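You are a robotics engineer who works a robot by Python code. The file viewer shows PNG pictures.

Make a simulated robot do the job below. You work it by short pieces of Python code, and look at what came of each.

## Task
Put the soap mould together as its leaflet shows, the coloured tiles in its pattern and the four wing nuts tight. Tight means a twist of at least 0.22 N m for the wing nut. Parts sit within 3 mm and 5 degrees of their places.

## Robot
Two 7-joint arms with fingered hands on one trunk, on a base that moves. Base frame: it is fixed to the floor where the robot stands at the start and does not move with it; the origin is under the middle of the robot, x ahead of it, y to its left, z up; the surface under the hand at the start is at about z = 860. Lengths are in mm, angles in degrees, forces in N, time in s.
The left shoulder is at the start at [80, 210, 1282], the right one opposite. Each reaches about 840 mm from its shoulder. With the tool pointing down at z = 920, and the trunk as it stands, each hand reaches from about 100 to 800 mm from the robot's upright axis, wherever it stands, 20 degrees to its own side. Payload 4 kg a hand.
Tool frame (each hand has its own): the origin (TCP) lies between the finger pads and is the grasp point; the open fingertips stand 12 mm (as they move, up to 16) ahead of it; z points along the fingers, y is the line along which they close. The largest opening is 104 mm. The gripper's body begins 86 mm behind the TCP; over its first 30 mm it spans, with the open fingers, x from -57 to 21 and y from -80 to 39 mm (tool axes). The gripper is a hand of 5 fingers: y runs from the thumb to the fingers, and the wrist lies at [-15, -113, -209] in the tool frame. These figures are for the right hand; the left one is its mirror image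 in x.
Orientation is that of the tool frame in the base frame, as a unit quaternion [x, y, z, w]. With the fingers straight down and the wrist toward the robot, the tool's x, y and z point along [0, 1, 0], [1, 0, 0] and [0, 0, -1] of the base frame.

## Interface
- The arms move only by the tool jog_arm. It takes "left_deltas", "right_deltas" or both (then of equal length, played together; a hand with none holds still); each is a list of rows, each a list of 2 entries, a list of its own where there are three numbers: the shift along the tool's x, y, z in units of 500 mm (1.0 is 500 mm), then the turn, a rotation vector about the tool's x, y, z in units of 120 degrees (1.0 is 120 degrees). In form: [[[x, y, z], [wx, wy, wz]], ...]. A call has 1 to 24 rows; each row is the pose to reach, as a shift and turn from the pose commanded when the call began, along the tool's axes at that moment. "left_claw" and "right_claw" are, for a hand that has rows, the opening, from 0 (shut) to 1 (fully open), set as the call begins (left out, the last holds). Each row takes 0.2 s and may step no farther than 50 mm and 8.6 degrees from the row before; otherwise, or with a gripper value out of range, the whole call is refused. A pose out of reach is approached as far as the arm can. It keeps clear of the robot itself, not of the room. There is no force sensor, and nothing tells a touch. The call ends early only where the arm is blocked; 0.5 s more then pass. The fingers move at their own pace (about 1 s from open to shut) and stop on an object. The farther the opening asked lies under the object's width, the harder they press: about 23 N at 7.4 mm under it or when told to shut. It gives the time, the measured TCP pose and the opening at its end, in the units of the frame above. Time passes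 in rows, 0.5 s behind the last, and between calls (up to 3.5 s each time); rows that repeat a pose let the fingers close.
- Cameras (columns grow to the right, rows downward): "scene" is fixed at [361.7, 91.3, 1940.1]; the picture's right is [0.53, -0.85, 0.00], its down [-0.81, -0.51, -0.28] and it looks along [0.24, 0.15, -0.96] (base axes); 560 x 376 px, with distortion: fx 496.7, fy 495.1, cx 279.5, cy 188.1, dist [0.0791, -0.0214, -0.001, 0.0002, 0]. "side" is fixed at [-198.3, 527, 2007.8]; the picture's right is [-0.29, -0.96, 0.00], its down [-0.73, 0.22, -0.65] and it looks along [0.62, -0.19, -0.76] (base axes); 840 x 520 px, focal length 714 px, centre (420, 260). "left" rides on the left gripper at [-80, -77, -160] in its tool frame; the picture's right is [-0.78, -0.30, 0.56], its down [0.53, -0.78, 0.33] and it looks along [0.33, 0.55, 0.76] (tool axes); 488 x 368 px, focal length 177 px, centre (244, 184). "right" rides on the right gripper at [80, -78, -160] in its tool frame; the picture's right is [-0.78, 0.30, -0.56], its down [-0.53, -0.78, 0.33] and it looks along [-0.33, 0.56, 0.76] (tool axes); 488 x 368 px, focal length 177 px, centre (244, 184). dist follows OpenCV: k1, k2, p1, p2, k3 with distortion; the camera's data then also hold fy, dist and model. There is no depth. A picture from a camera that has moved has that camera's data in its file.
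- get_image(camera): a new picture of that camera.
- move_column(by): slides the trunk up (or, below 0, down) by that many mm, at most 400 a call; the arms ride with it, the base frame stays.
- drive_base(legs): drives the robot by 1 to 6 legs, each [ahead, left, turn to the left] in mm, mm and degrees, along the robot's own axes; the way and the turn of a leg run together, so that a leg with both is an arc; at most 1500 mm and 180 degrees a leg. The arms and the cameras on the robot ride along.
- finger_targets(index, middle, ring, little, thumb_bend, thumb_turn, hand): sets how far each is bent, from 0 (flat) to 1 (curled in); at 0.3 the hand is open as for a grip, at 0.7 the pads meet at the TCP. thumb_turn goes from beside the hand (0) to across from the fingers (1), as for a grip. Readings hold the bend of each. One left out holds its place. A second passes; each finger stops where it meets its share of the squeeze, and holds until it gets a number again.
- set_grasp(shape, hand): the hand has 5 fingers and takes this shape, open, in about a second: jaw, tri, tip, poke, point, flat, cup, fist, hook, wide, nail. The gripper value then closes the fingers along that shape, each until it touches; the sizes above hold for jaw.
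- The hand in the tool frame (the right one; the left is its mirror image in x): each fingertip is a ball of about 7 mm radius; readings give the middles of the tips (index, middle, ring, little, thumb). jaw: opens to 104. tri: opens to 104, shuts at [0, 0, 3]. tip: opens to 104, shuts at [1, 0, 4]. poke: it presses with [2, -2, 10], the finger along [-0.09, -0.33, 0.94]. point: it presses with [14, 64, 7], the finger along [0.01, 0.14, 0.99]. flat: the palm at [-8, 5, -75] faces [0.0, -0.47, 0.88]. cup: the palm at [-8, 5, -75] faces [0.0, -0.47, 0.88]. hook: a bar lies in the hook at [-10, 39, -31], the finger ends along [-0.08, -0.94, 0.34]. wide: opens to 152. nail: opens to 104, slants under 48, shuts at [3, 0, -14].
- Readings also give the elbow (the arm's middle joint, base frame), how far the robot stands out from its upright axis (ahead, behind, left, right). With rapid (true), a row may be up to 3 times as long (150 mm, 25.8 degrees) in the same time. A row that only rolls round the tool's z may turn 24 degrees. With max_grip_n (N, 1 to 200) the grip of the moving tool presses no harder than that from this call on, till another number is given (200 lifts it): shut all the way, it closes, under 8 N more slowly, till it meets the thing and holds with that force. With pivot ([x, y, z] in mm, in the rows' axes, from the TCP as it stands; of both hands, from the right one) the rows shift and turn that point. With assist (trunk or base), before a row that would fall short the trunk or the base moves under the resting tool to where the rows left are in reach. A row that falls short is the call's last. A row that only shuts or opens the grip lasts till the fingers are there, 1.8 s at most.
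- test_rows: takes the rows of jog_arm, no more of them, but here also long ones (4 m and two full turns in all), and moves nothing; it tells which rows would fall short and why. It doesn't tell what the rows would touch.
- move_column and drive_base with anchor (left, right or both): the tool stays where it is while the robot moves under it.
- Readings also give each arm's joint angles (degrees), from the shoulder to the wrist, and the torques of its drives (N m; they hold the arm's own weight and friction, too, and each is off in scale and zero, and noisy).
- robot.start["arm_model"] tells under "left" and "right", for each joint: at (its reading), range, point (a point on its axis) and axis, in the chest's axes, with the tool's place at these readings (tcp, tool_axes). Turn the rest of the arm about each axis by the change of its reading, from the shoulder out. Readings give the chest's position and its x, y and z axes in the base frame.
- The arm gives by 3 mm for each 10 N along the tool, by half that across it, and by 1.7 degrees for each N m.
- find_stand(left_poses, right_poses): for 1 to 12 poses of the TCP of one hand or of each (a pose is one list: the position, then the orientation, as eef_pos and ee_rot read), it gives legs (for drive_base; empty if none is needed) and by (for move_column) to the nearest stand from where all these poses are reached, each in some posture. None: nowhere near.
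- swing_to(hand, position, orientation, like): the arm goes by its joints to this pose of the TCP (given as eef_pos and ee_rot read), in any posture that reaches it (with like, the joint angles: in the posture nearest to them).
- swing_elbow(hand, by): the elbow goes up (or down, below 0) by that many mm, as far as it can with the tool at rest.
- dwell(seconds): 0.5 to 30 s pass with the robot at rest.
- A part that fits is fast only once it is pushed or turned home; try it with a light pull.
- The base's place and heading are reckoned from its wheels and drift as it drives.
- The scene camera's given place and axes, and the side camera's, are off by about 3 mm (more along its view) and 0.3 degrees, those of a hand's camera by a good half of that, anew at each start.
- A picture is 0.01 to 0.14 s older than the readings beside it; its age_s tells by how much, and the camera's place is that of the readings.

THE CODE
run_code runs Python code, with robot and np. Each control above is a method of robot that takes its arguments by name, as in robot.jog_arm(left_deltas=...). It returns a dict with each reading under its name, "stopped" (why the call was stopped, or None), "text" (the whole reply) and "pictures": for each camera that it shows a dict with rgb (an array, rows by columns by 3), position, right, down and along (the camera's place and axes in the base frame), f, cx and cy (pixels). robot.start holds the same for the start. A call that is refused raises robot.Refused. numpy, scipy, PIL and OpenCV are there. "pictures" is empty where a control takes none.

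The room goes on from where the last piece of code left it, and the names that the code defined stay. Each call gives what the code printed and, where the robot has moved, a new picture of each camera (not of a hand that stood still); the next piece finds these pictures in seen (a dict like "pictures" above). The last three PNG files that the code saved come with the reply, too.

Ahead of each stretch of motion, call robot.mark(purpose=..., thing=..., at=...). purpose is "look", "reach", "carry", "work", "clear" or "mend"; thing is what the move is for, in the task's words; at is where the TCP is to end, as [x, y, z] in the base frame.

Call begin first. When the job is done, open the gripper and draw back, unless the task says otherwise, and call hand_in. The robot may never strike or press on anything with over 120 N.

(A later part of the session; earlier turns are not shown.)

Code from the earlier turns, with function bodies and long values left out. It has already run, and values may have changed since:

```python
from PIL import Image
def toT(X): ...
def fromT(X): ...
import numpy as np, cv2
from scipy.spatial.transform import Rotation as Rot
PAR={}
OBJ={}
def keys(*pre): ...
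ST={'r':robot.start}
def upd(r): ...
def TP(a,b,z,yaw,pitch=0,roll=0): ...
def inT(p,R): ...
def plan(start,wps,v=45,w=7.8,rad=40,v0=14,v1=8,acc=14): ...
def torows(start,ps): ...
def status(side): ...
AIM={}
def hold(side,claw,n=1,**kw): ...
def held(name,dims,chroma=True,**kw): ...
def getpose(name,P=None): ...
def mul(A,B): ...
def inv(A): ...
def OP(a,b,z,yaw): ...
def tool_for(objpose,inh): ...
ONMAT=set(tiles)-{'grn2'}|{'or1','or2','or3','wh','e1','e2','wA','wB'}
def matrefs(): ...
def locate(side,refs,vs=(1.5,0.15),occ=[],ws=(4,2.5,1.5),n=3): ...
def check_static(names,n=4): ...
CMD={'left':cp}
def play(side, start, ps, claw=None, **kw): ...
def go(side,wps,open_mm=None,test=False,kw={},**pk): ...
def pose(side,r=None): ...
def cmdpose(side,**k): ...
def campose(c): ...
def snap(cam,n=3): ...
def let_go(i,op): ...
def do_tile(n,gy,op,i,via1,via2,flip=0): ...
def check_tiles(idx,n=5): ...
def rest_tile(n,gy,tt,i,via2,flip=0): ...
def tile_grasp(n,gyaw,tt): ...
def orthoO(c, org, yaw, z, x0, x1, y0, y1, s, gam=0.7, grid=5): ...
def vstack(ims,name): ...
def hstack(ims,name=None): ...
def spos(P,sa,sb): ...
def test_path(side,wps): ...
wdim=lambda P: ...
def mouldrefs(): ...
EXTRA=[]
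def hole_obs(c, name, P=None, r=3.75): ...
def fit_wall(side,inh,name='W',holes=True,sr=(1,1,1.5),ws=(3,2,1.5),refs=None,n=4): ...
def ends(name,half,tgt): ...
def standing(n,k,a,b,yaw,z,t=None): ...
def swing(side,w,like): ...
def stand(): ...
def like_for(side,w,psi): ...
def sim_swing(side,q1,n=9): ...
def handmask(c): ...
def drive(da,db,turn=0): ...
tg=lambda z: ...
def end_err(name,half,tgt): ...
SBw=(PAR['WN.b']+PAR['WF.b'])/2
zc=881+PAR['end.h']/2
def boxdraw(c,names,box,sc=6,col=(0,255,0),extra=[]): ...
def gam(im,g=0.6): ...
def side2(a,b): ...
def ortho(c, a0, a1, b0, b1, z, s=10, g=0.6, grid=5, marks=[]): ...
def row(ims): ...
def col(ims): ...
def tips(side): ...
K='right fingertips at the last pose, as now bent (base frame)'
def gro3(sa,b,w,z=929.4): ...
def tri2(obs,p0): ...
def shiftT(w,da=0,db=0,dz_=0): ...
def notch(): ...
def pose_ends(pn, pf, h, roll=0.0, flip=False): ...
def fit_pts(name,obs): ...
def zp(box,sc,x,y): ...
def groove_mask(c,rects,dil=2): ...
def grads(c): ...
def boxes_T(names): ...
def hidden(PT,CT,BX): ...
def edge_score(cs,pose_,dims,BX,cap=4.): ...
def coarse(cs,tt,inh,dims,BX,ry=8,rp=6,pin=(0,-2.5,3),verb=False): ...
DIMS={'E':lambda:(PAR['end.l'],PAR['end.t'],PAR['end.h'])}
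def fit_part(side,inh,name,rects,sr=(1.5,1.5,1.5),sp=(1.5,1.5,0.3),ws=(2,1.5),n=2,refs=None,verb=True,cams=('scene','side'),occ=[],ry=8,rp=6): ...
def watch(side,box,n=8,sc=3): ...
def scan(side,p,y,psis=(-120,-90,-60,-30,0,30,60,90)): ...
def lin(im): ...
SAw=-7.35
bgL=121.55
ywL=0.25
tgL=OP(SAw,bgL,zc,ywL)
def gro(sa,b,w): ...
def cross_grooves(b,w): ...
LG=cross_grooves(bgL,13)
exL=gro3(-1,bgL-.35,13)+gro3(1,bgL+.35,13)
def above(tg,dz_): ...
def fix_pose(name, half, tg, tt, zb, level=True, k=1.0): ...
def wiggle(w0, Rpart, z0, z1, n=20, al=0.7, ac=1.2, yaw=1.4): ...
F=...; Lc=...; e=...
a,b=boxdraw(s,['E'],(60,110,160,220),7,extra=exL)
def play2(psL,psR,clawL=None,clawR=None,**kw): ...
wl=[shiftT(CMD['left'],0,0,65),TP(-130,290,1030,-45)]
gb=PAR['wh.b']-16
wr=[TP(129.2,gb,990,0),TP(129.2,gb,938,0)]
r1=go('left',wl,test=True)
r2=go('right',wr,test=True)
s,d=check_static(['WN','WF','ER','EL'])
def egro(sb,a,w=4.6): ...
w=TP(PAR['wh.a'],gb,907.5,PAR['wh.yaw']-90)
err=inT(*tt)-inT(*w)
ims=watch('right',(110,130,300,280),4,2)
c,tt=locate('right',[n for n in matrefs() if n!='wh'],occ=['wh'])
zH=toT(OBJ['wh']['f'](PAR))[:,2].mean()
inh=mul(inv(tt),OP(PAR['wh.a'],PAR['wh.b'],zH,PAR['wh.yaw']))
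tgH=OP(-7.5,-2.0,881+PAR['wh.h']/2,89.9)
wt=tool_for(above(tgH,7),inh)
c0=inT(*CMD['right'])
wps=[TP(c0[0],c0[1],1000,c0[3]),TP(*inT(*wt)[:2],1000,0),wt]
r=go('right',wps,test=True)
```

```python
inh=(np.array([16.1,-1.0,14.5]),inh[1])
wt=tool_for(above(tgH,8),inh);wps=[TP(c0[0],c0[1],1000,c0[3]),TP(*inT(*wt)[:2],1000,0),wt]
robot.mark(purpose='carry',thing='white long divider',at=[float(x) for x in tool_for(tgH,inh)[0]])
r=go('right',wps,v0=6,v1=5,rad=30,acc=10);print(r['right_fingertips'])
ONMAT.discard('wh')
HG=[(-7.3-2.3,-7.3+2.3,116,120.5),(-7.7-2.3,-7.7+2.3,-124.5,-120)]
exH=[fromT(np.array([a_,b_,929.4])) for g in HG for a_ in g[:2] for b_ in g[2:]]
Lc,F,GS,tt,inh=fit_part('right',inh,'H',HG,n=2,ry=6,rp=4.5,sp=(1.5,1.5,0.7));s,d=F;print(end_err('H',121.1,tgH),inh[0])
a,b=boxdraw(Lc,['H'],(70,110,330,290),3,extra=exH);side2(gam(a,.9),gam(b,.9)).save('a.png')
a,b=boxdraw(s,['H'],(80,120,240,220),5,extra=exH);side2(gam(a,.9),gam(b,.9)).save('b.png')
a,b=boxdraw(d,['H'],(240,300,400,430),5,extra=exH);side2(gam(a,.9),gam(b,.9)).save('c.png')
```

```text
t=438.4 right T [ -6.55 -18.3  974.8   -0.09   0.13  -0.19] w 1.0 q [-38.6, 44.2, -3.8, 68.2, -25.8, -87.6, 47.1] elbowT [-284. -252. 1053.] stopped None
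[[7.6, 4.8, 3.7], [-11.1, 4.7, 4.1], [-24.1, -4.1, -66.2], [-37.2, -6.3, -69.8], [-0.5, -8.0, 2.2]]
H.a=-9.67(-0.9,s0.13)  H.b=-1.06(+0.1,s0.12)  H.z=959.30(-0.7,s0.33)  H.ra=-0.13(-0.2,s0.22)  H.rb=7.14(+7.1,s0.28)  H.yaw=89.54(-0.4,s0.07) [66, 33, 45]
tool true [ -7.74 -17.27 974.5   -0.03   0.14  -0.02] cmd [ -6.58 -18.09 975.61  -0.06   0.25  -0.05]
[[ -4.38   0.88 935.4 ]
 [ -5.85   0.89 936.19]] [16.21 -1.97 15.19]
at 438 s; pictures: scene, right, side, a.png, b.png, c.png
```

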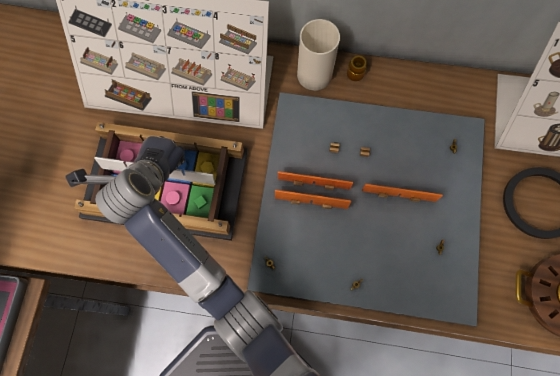

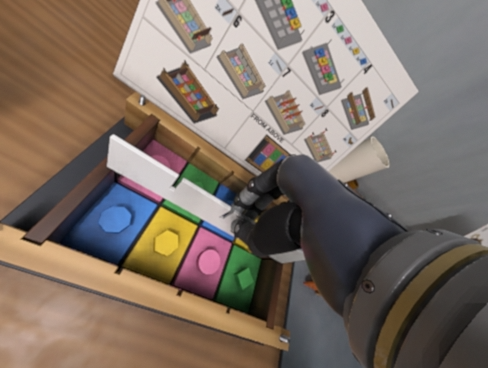

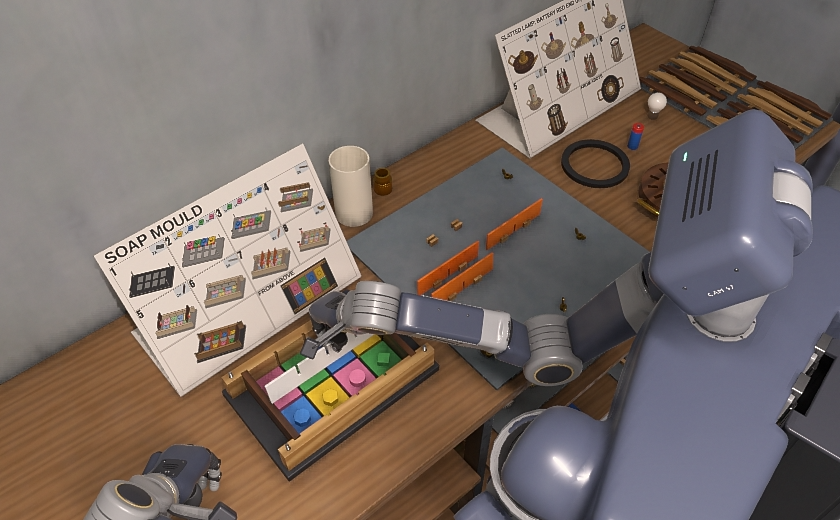

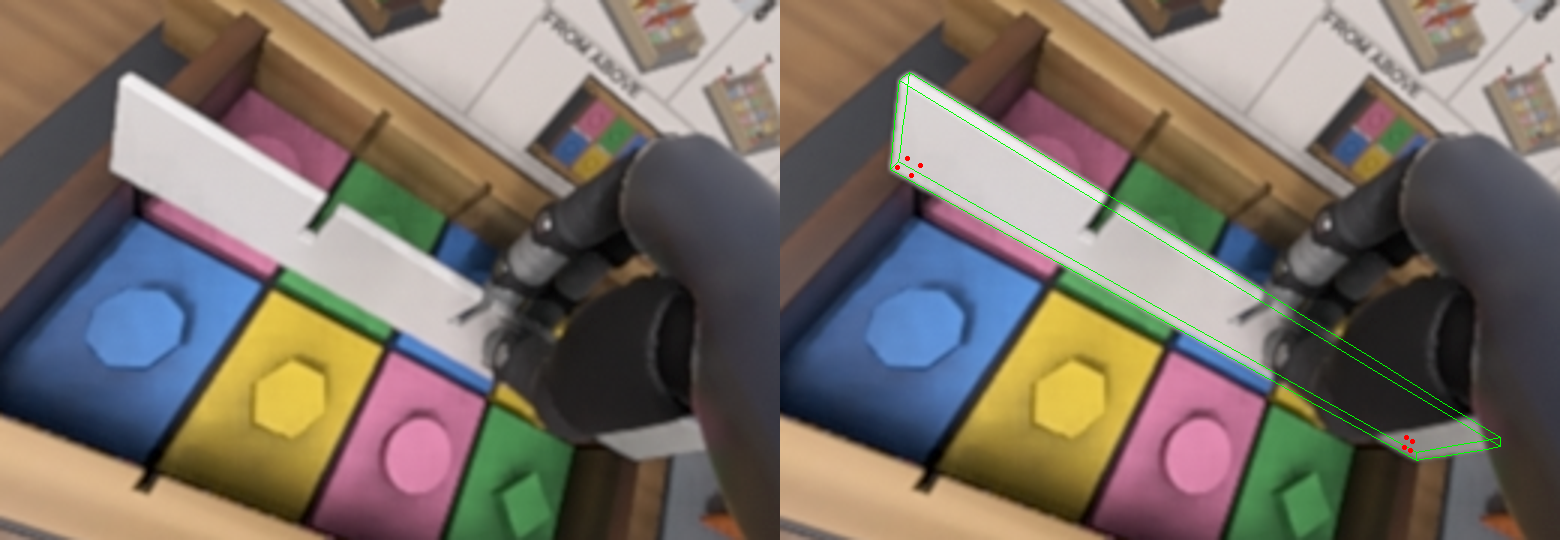

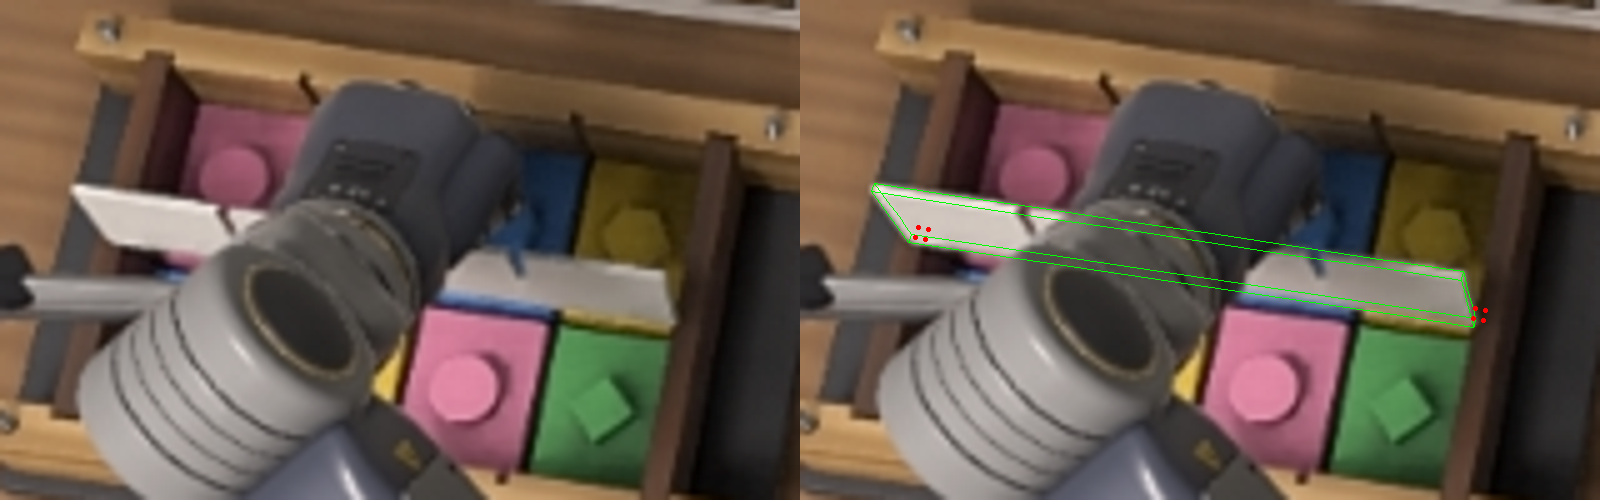

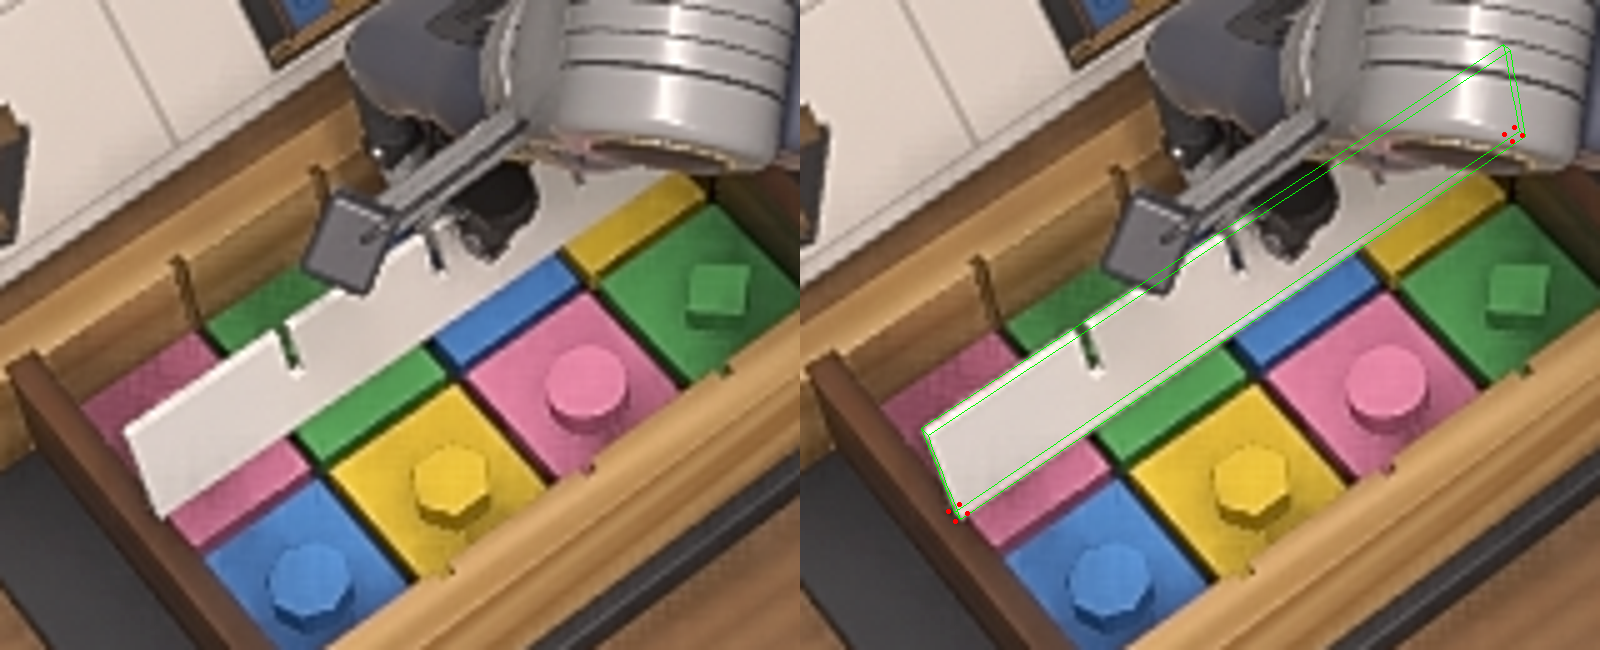

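```python
Lc,F,GS,tt,inh=fit_part('right',inh,'H',HG,n=2,ry=3,rp=3,sp=(1.5,1.5,0.7));print(end_err('H',121.1,tgH))
w=tool_for(above(tgH,4),inh);print(inT(*w))
r=play('right',tt,plan(tt,[w],v=3,v0=2,v1=1.5,acc=1,w=2))
Lc,F,GS,tt,inh=fit_part('right',inh,'H',HG,n=2,ry=4,rp=3,sp=(1.5,1.5,0.7));e=end_err('H',121.1,tgH);print(e,inh[0])
ims=watch('right',(90,120,280,270),4,2);row(ims).save('c.png')
s,d=F
a,b=boxdraw(Lc,['H'],(70,110,330,290),3,extra=exH);side2(gam(a,.9),gam(b,.9)).save('a.png')
a,b=boxdraw(s,['H'],(80,120,240,220),5,extra=exH);side2(gam(a,.9),gam(b,.9)).save('b.png')
```

```text
H.a=-9.58(+0.1,s0.13)  H.b=-1.02(+0.0,s0.12)  H.z=959.37(+0.1,s0.33)  H.ra=-0.11(+0.0,s0.22)  H.rb=7.64(+0.5,s0.30)  H.yaw=89.53(-0.0,s0.07) [56, 37, 47]
tool true [ -7.73 -17.29 974.47  -0.03   0.14  -0.  ] cmd [ -6.58 -18.09 975.61  -0.06   0.25  -0.05]
[[ -4.47   0.93 935.52]
 [ -6.     0.93 936.27]]
[ -7.57 -18.29 972.26   0.34   7.76   0.16]
H.a=-5.29(+0.7,s0.13)  H.b=-2.58(-1.3,s0.13)  H.z=957.79(-0.2,s0.35)  H.ra=-1.55(-1.6,s0.23)  H.rb=0.20(+0.3,s0.29)  H.yaw=87.32(-2.6,s0.08) [63, 45, 36]
tool true [ -5.99 -17.64 973.13   0.32   7.77   0.26] cmd [ -6.41 -19.1  973.4    0.31   7.86   0.11]
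[[  7.57  -1.4  930.81]
 [ -3.32  -1.04 937.41]] [15.   -1.31 15.36]
29.5 31.3 8.2
at 440 s; pictures: scene, right, side, c.png, a.png, b.png
```

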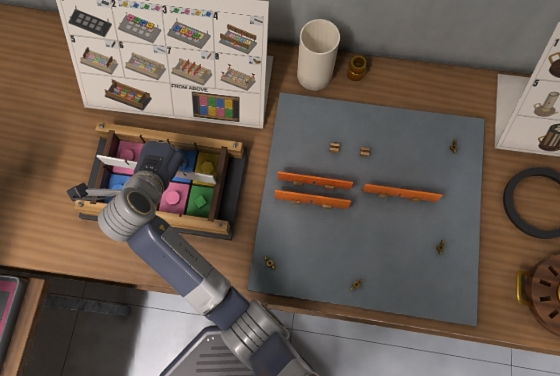

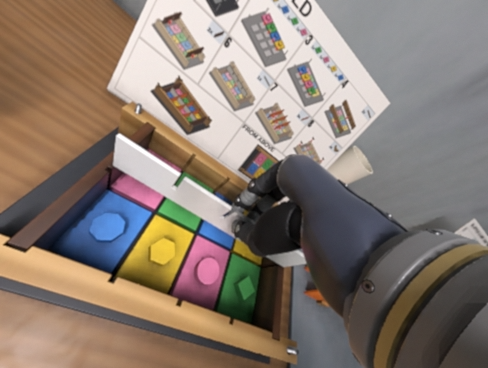

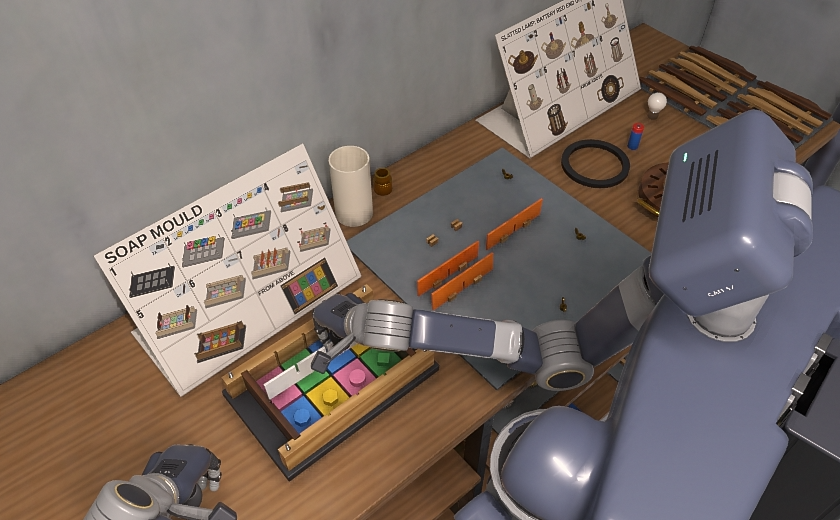

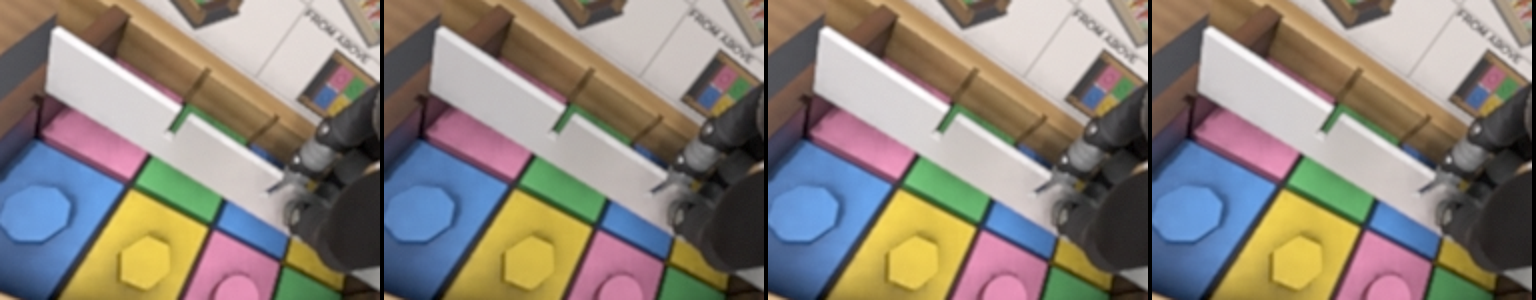

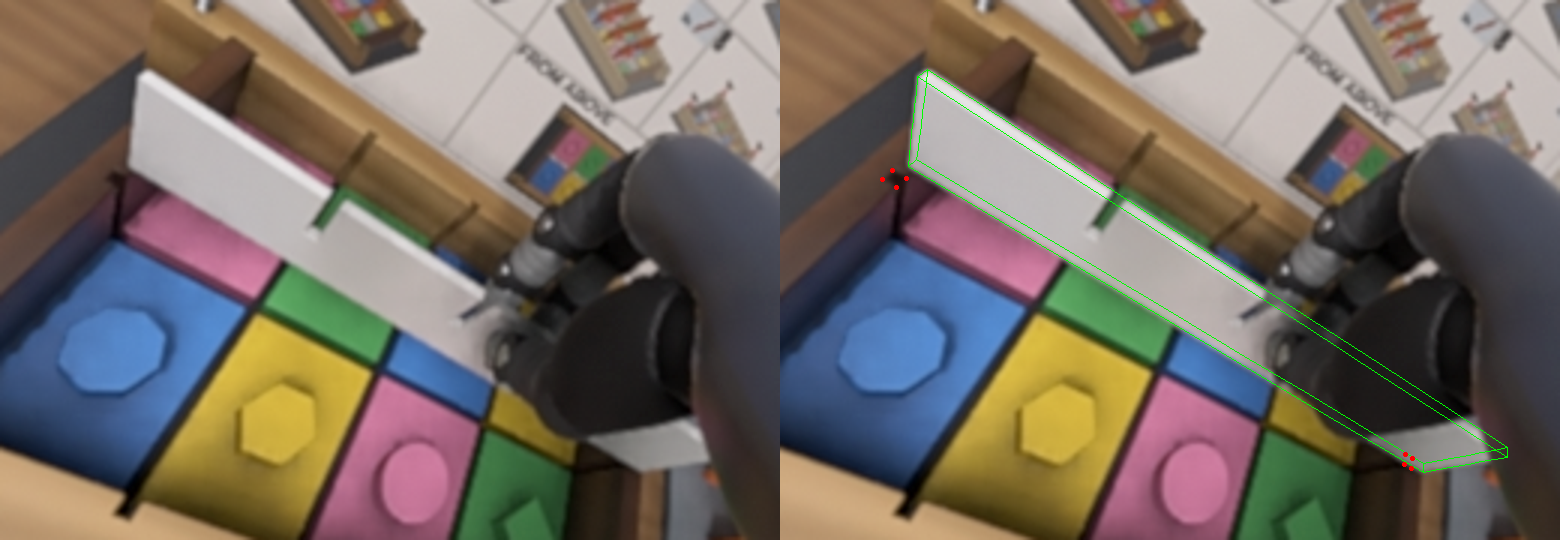

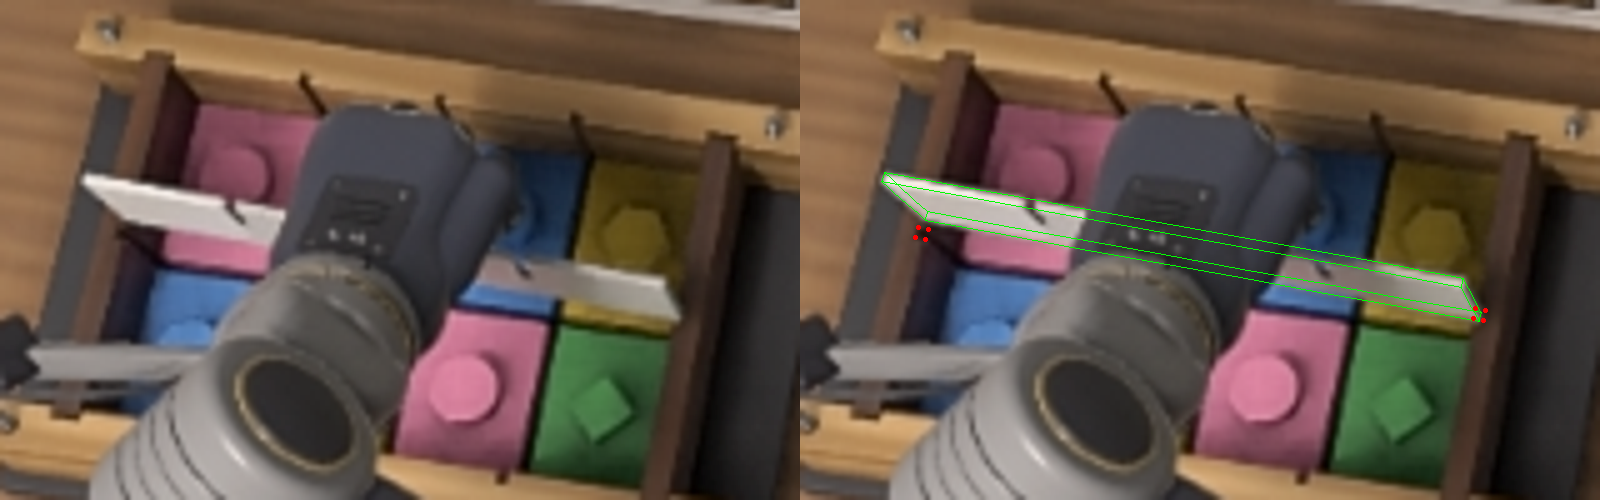

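```python
Lc,F,GS,tt,inh=fit_part('right',inh,'H',HG,n=2,ry=4,rp=3,sp=(1.5,1.5,0.7));e=end_err('H',121.1,tgH);print(e)
w0=fix_pose('H',121.1,tgH,tt,929.4);w1=shiftT(w0,0,0,2.2)
r=play('right',tt,plan(tt,[w1],v=1.5,v0=1.5,v1=1,acc=1,w=1)+wiggle(w0,tgH[1],1.8,-3.0,20,al=0.7,ac=1.4,yaw=2.0))
Lc,F,GS,tt,inh=fit_part('right',inh,'H',HG,n=2,ry=5,rp=4.5,sp=(1.5,1.5,0.7));e=end_err('H',121.1,tgH);print(e,inh[0])
s,d=F
a,b=boxdraw(Lc,['H'],(70,110,330,290),3,extra=exH);side2(gam(a,.9),gam(b,.9)).save('a.png')
a,b=boxdraw(s,['H'],(80,120,240,220),5,extra=exH);side2(gam(a,.9),gam(b,.9)).save('b.png')
```

```text
H.a=-5.30(+0.0,s0.13)  H.b=-2.57(-0.0,s0.13)  H.z=957.85(+0.1,s0.35)  H.ra=-1.60(-0.0,s0.23)  H.rb=0.21(+0.1,s0.29)  H.yaw=87.32(-0.0,s0.08) [63, 46, 36]
tool true [ -6.   -17.63 973.13   0.32   7.78   0.25] cmd [ -6.41 -19.1  973.4    0.31   7.86   0.11]
[[  7.56  -1.41 930.78]
 [ -3.34  -1.05 937.57]]
H.a=-12.32(-4.2,s0.24)  H.b=0.36(+2.3,s0.16)  H.z=950.42(+0.1,s0.48)  H.ra=2.15(+2.4,s0.31)  H.rb=-1.01(-1.0,s0.25)  H.yaw=101.56(+11.5,s0.13) [54, 38, 37]
tool true [ -8.11 -17.37 965.24   2.93   7.9    1.91] cmd [ -7.85 -18.96 965.21   2.67   7.81   2.05]
[[-28.91   0.72 930.78]
 [ 20.1    5.78 922.73]] [17.54 -5.33 14.67]
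at 445 s; pictures: scene, right, side, a.png, b.png
```

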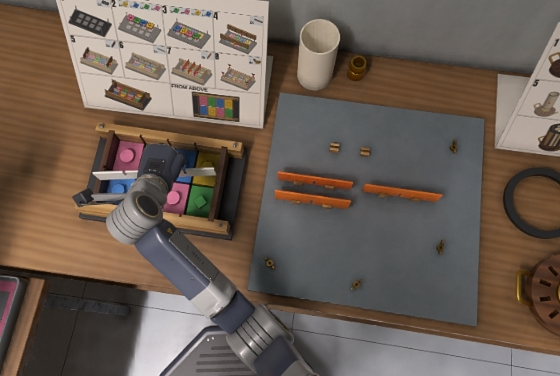

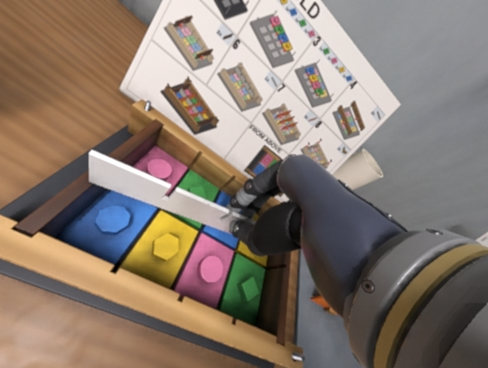

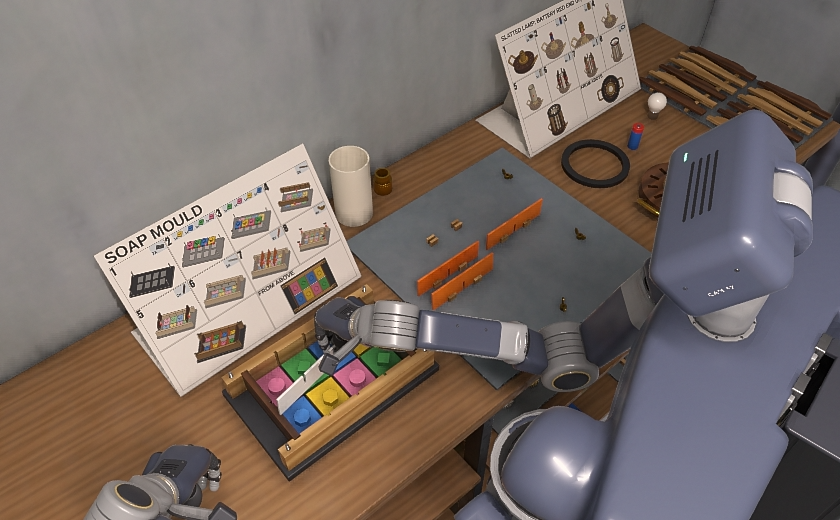

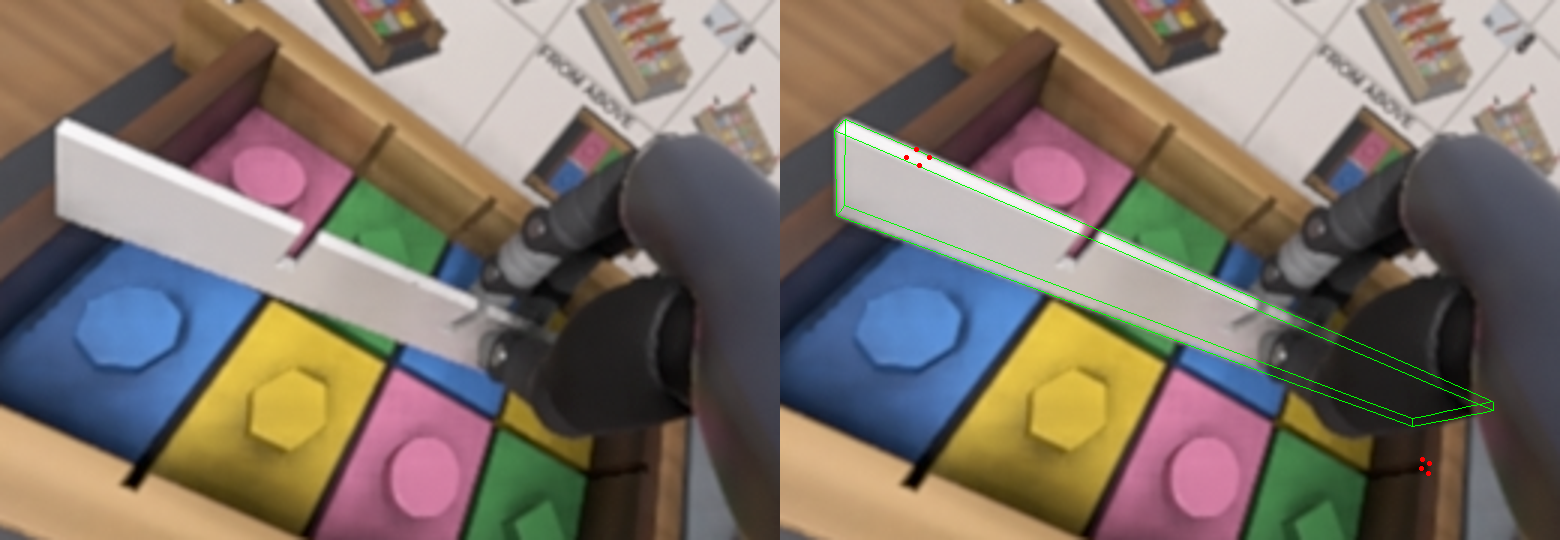

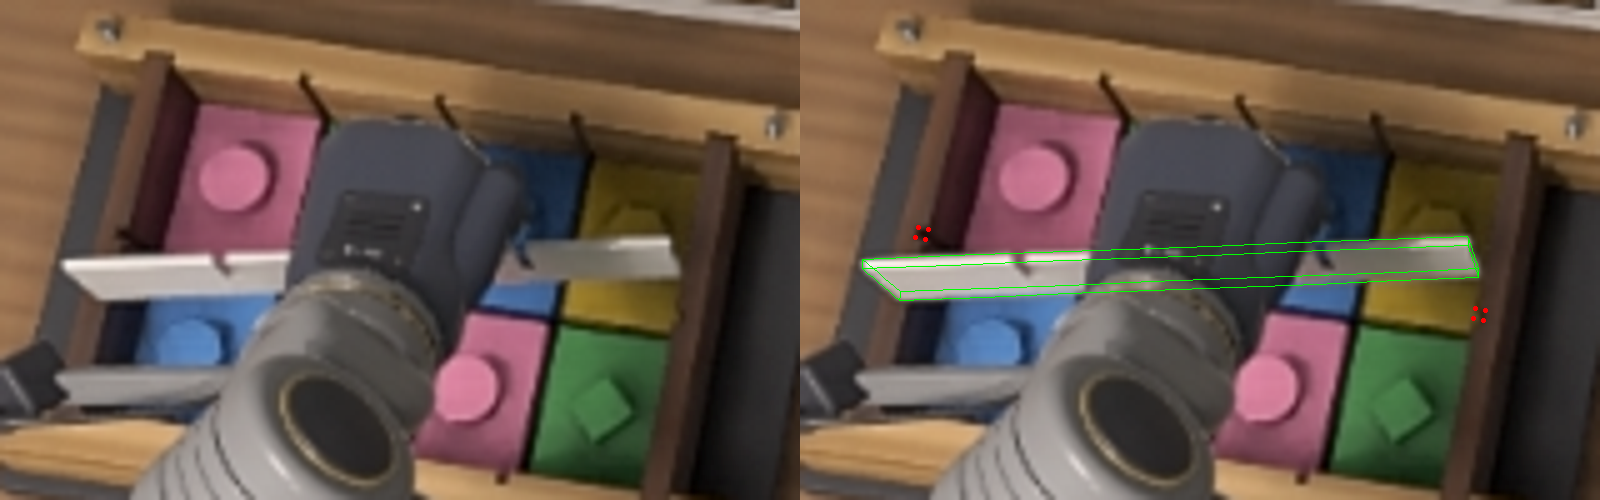

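```python
r=ST['r'];print(r['right_fingertips'],r['right_bend'],r['right_grip_width'])
c=snap('right',4);im=Image.fromarray(c['rgb']).crop((205,165,305,265)).resize((900,900),Image.BICUBIC);gam(im,0.6).save('a.png')
t=np.array(tips('right')[K]);p,R=pose('right',ST['r'])
print(np.round((t-np.array(ST['r']['right_eef_pos']))@Rot.from_quat(ST['r']['right_ee_rot']).as_matrix(),1))
ims=watch('right',(80,120,280,270),4,2);row(ims).save('b.png')
print(r['text'])
```

```text
[[12.4, 3.2, 3.6], [-7.3, 6.7, 4.1], [-24.1, -4.1, -66.2], [-37.2, -6.3, -69.8], [0.2, -9.9, 0.7]] [0.71, 0.7, 1.0, 1.0, 0.68, 1.0] 0.0
[[ 12.3   3.3   2.7]
 [ -7.8   5.4   3.5]
 [-24.4  -4.2 -66. ]
 [-36.4  -6.4 -69.6]
 [  0.7  -9.2   1.7]]
6.6 12.0 17.8 
time: 444.8
left_eef_pos: [274.3, 696.0, 1029.7]
left_ee_rot: [0.827, 0.563, 0.001, -0.003]
left_grip_width: 27.2
left_shape: tri
left_bend: [0.61, 0.6, 0.95, 0.96, 0.6, 1.0]
left_fingertips: [[-8.3, 18.6, 3.6], [9.2, 20.0, 3.0], [24.9, -6.1, -55.3], [36.0, -8.3, -61.0], [0.2, -20.8, 3.3]]
left_joint angles: [75.2, 69.9, -70.0, 72.3, 97.0, -84.3, -62.4]
left_joint torques: [0.2, 12.25, 4.81, 2.02, 0.68, 0.36, -0.03]
left_elbow: [-52.0, 566.8, 1176.5]
right_eef_pos: [511.3, 462.3, 964.9]
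right_ee_rot: [0.525, 0.848, 0.066, 0.026]
right_grip_width: 0.0
right_shape: tri
right_bend: [0.71, 0.7, 1.0, 1.0, 0.68, 1.0]
right_fingertips: [[12.4, 3.2, 3.6], [-7.3, 6.7, 4.1], [-24.1, -4.1, -66.2], [-37.2, -6.3, -69.8], [0.2, -9.9, 0.7]]
right_joint angles: [-38.2, 37.3, -6.6, 73.9, -29.3, -80.1, 48.9]
right_joint torques: [-0.58, 10.77, -1.47, 5.35, -0.78, 0.61, -0.04]
right_elbow: [335.6, 112.2, 1031.9]
right joints allow a turn about the tool's z of: [80.0, -150.0]
trunk travel left (down, up): [-656.0, 184.0]
robot x, y, heading: [99.8, 85.0, 33.3]
stands out: [590.0, 270.0, 571.0, 298.0]
chest position: [102.4, 90.4, 1282.2]
chest axes: [[0.8357, 0.5491, -0.0023], [-0.5491, 0.8357, -0.002], [0.0009, 0.0029, 1.0]]
at 445 s; pictures: scene, side, a.png, b.png
```

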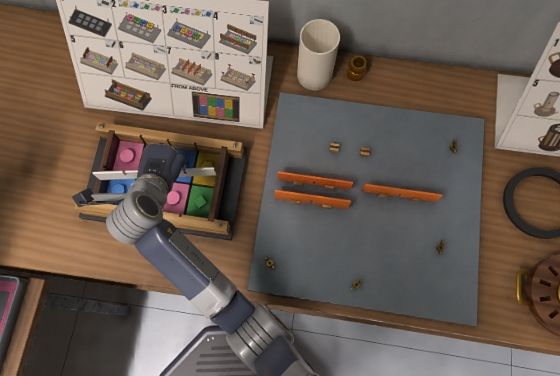

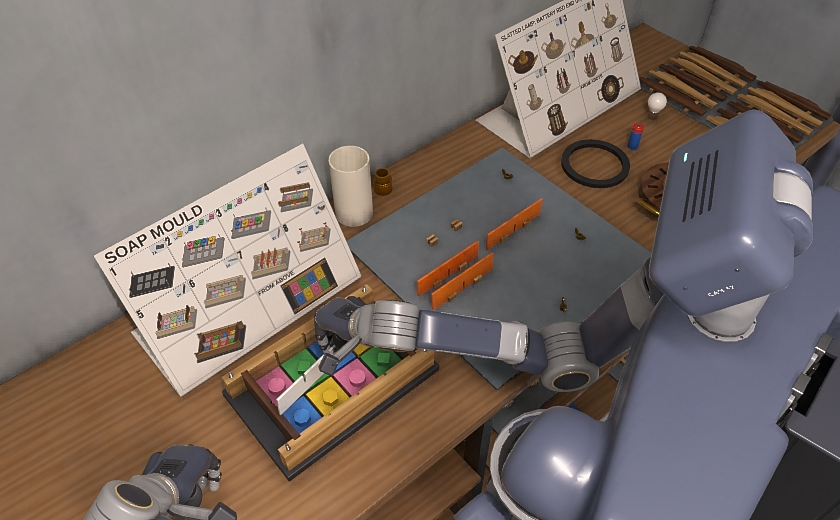

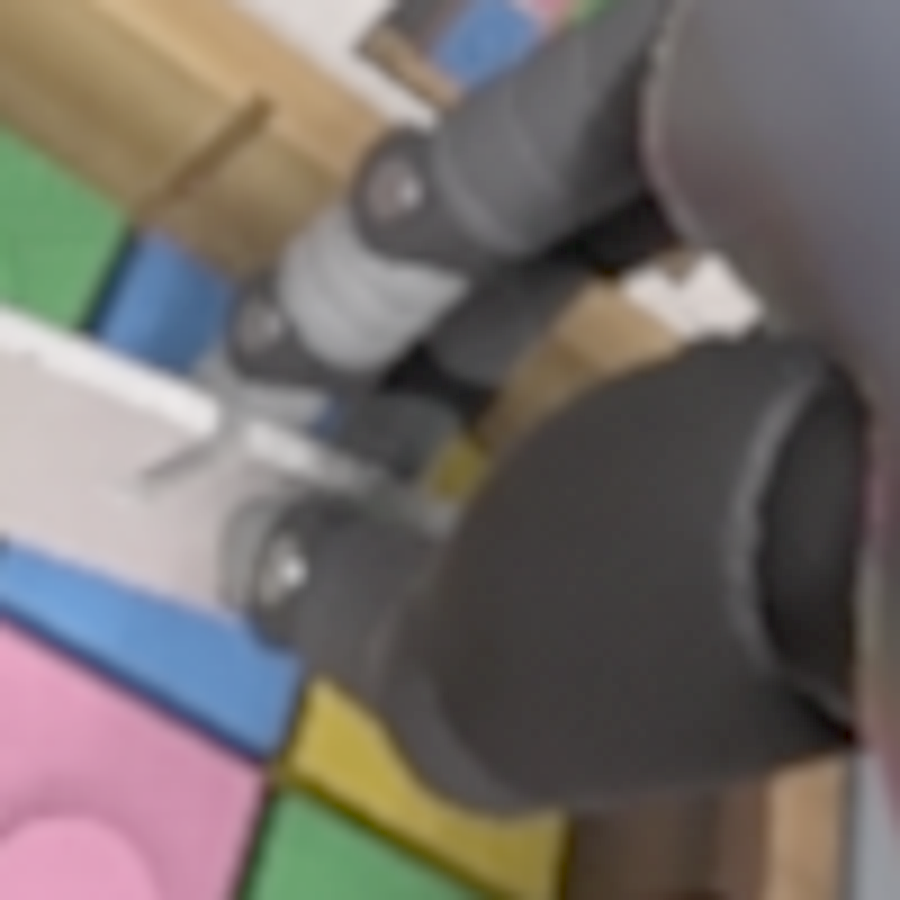

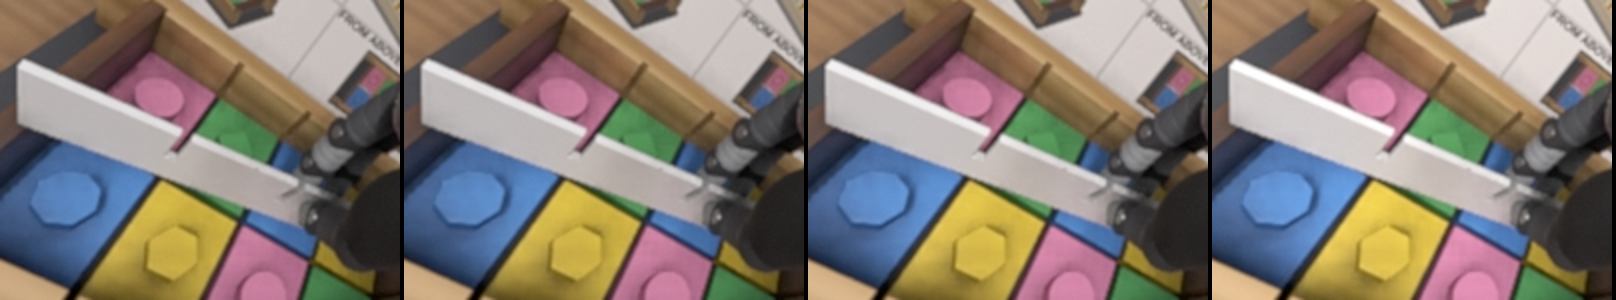

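```python
robot.mark(purpose='mend',thing='white long divider',at=[float(x) for x in tool_for(above(tgH,5),inh)[0]])
p,R=getpose('H');w1=fix_pose('H',121.1,(p,R),tt,936);w2=fix_pose('H',121.1,tgH,tt,936);print(inT(*w1),inT(*w2))
r=play('right',tt,plan(tt,[w1,w2],v=3,v0=2,v1=1.5,acc=1,w=2,rad=1));print(r['right_fingertips'])
Lc,F,GS,tt,inh=fit_part('right',inh,'H',HG,n=2,ry=10,rp=3,sp=(1.5,1.5,0.7));e=end_err('H',121.1,tgH);print(e,inh[0])
ims=watch('right',(80,120,280,270),4,2);row(ims).save('c.png')
s,d=F
a,b=boxdraw(s,['H'],(80,120,240,220),5,extra=exH);side2(gam(a,.9),gam(b,.9)).save('b.png')
```

```text
[ -8.78 -17.   975.09   3.2    8.27   0.06] [ -7.39 -19.72 975.09  -8.4    7.92  -1.59]
[[10.1, 3.9, 4.1], [-8.8, 3.7, 2.5], [-24.1, -4.1, -66.2], [-37.2, -6.3, -69.8], [0.9, -9.4, 1.8]]
H.a=-4.37(+3.2,s0.14)  H.b=-3.92(-1.3,s0.13)  H.z=959.58(-0.7,s0.37)  H.ra=-3.93(-3.8,s0.24)  H.rb=-2.15(-1.1,s0.28)  H.yaw=79.45(-10.6,s0.08) [64, 47, 31]
tool true [ -6.91 -20.33 975.77  -8.33   7.79  -1.68] cmd [ -7.13 -21.31 975.06  -8.65   7.83  -1.45]
[[ 26.12  -5.83 928.65]
 [-18.07  -1.24 943.28]] [16.76 -2.11 15.9 ]
27.5 1.5 19.1
at 447 s; pictures: scene, right, side, c.png, b.png
```

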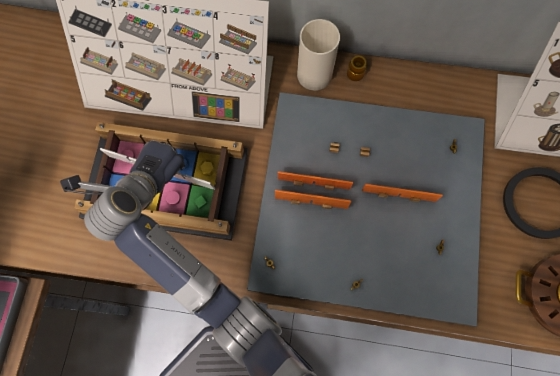

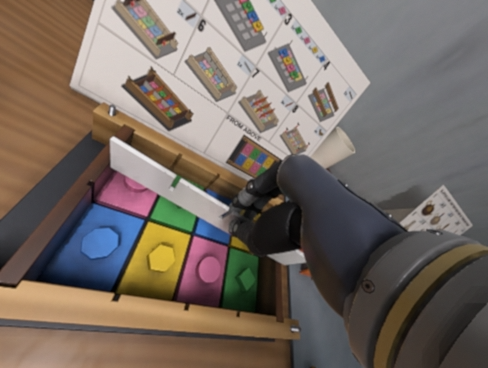

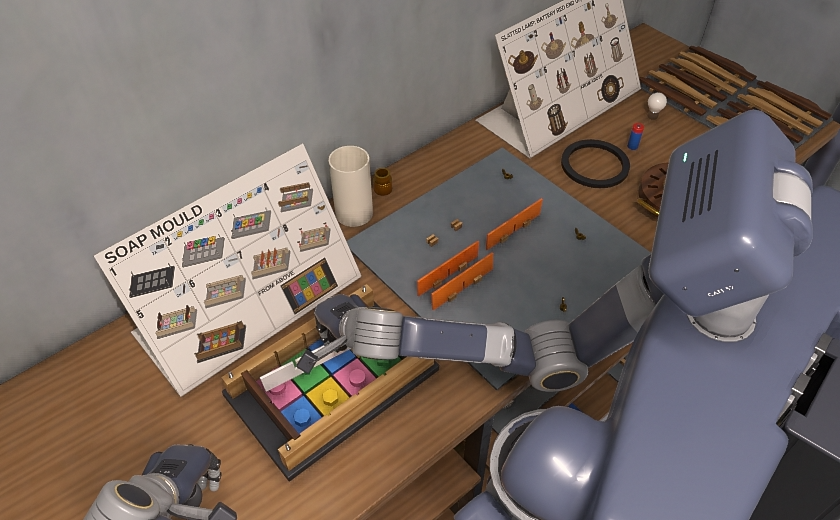

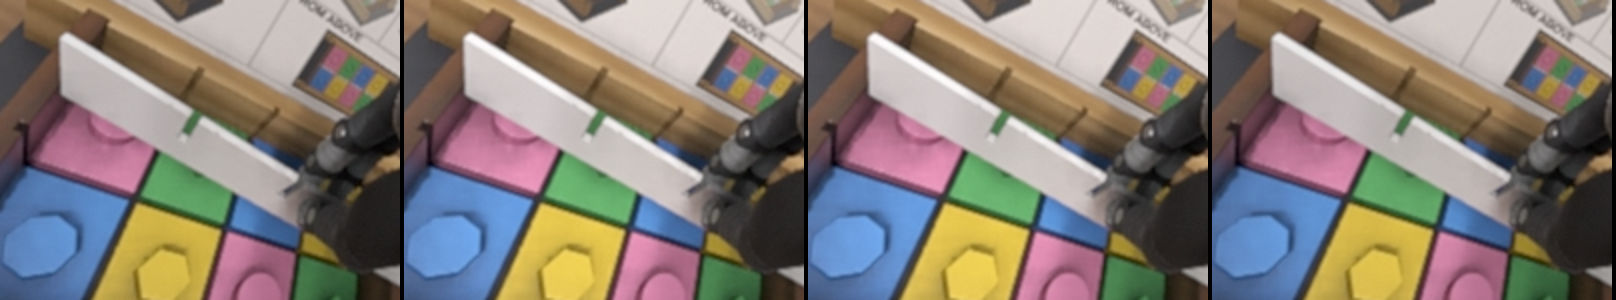

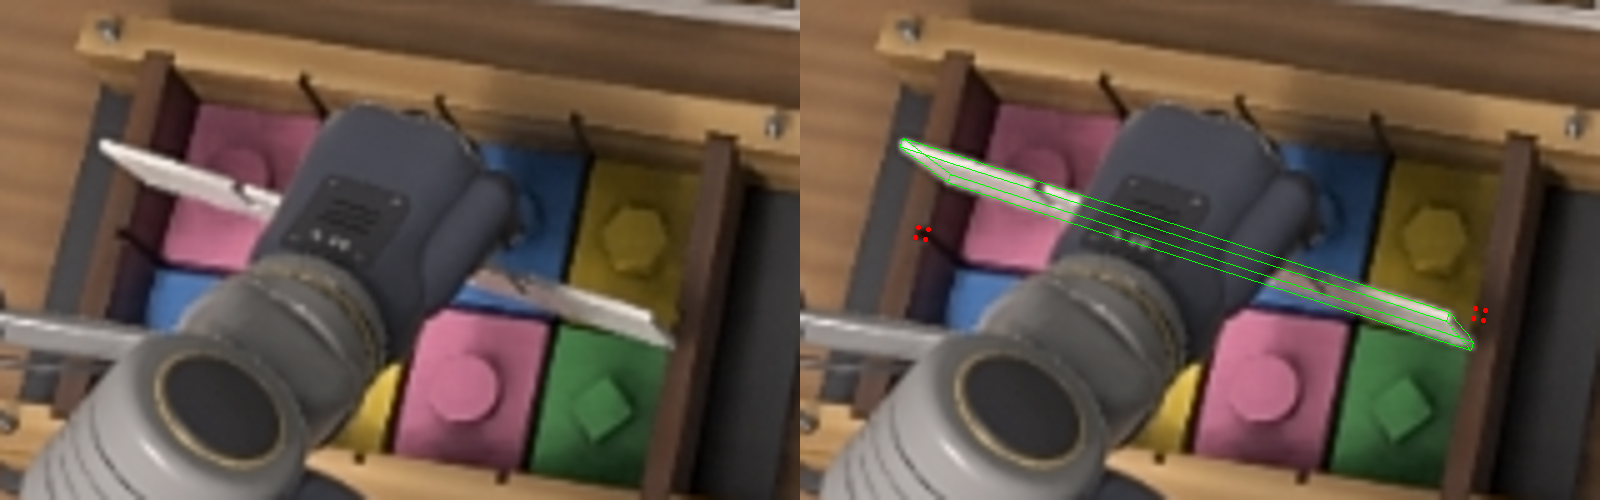

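```python
p,R=getpose('H');w1=fix_pose('H',121.1,(p,R),tt,937);w2=fix_pose('H',121.1,tgH,tt,936.5);print(inT(*w1),inT(*w2))
r=play('right',tt,plan(tt,[w1,w2],v=3,v0=2,v1=1.5,acc=1,w=2,rad=1),max_grip_n=6);print(r['right_fingertips'])
Lc,F,GS,tt,inh=fit_part('right',inh,'H',HG,n=2,ry=8,rp=4.5,sp=(1.5,1.5,0.7));e=end_err('H',121.1,tgH);print(e,inh[0])
ims=watch('right',(80,120,280,270),8,2);col([row(ims[:4]),row(ims[4:])]).save('c.png')
Lc,F,GS,tt,inh=fit_part('right',inh,'H',HG,n=2,ry=4,rp=3,sp=(1.5,1.5,0.7));e=end_err('H',121.1,tgH);print(e,inh[0])
s,d=F
a,b=boxdraw(s,['H'],(80,120,240,220),5,extra=exH);side2(gam(a,.9),gam(b,.9)).save('b.png')
```

```text
[ -8.24 -21.04 975.82  -8.82   8.42   1.69] [ -7.98 -19.53 975.33   1.65   7.66   3.17]
[[9.1, 5.1, 4.0], [-9.5, 6.7, 2.9], [-24.1, -4.1, -66.2], [-37.2, -6.3, -69.8], [1.1, -9.7, 3.5]]
H.a=-8.64(+0.2,s0.14)  H.b=-2.59(-0.2,s0.15)  H.z=958.75(-0.4,s0.39)  H.ra=-1.34(-1.5,s0.29)  H.rb=-4.26(-1.6,s0.27)  H.yaw=90.70(+1.3,s0.08) [57, 44, 38]
tool true [ -8.41 -19.97 974.26   1.19   7.76   3.3 ] cmd [ -8.2  -20.51 974.61   1.33   7.72   3.4 ]
[[ -0.96  -1.18 932.19]
 [  2.21  -1.1  938.07]] [16.52 -1.99 16.31]
5.5 10.1 32.0 25.7 13.6 20.2 27.2 
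H.a=-8.65(+0.0,s0.15)  H.b=-2.59(-0.0,s0.15)  H.z=958.39(-0.4,s0.38)  H.ra=-1.16(+0.2,s0.29)  H.rb=-4.65(-0.3,s0.26)  H.yaw=90.71(+0.0,s0.08) [61, 40, 33]
tool true [ -8.43 -19.94 974.29   1.19   7.78   3.28] cmd [ -8.2  -20.51 974.61   1.33   7.72   3.4 ]
[[ -0.83  -1.1  932.21]
 [  2.37  -1.03 937.36]] [16.47 -2.04 16.69]
at 449 s; pictures: scene, right, side, c.png, b.png
```

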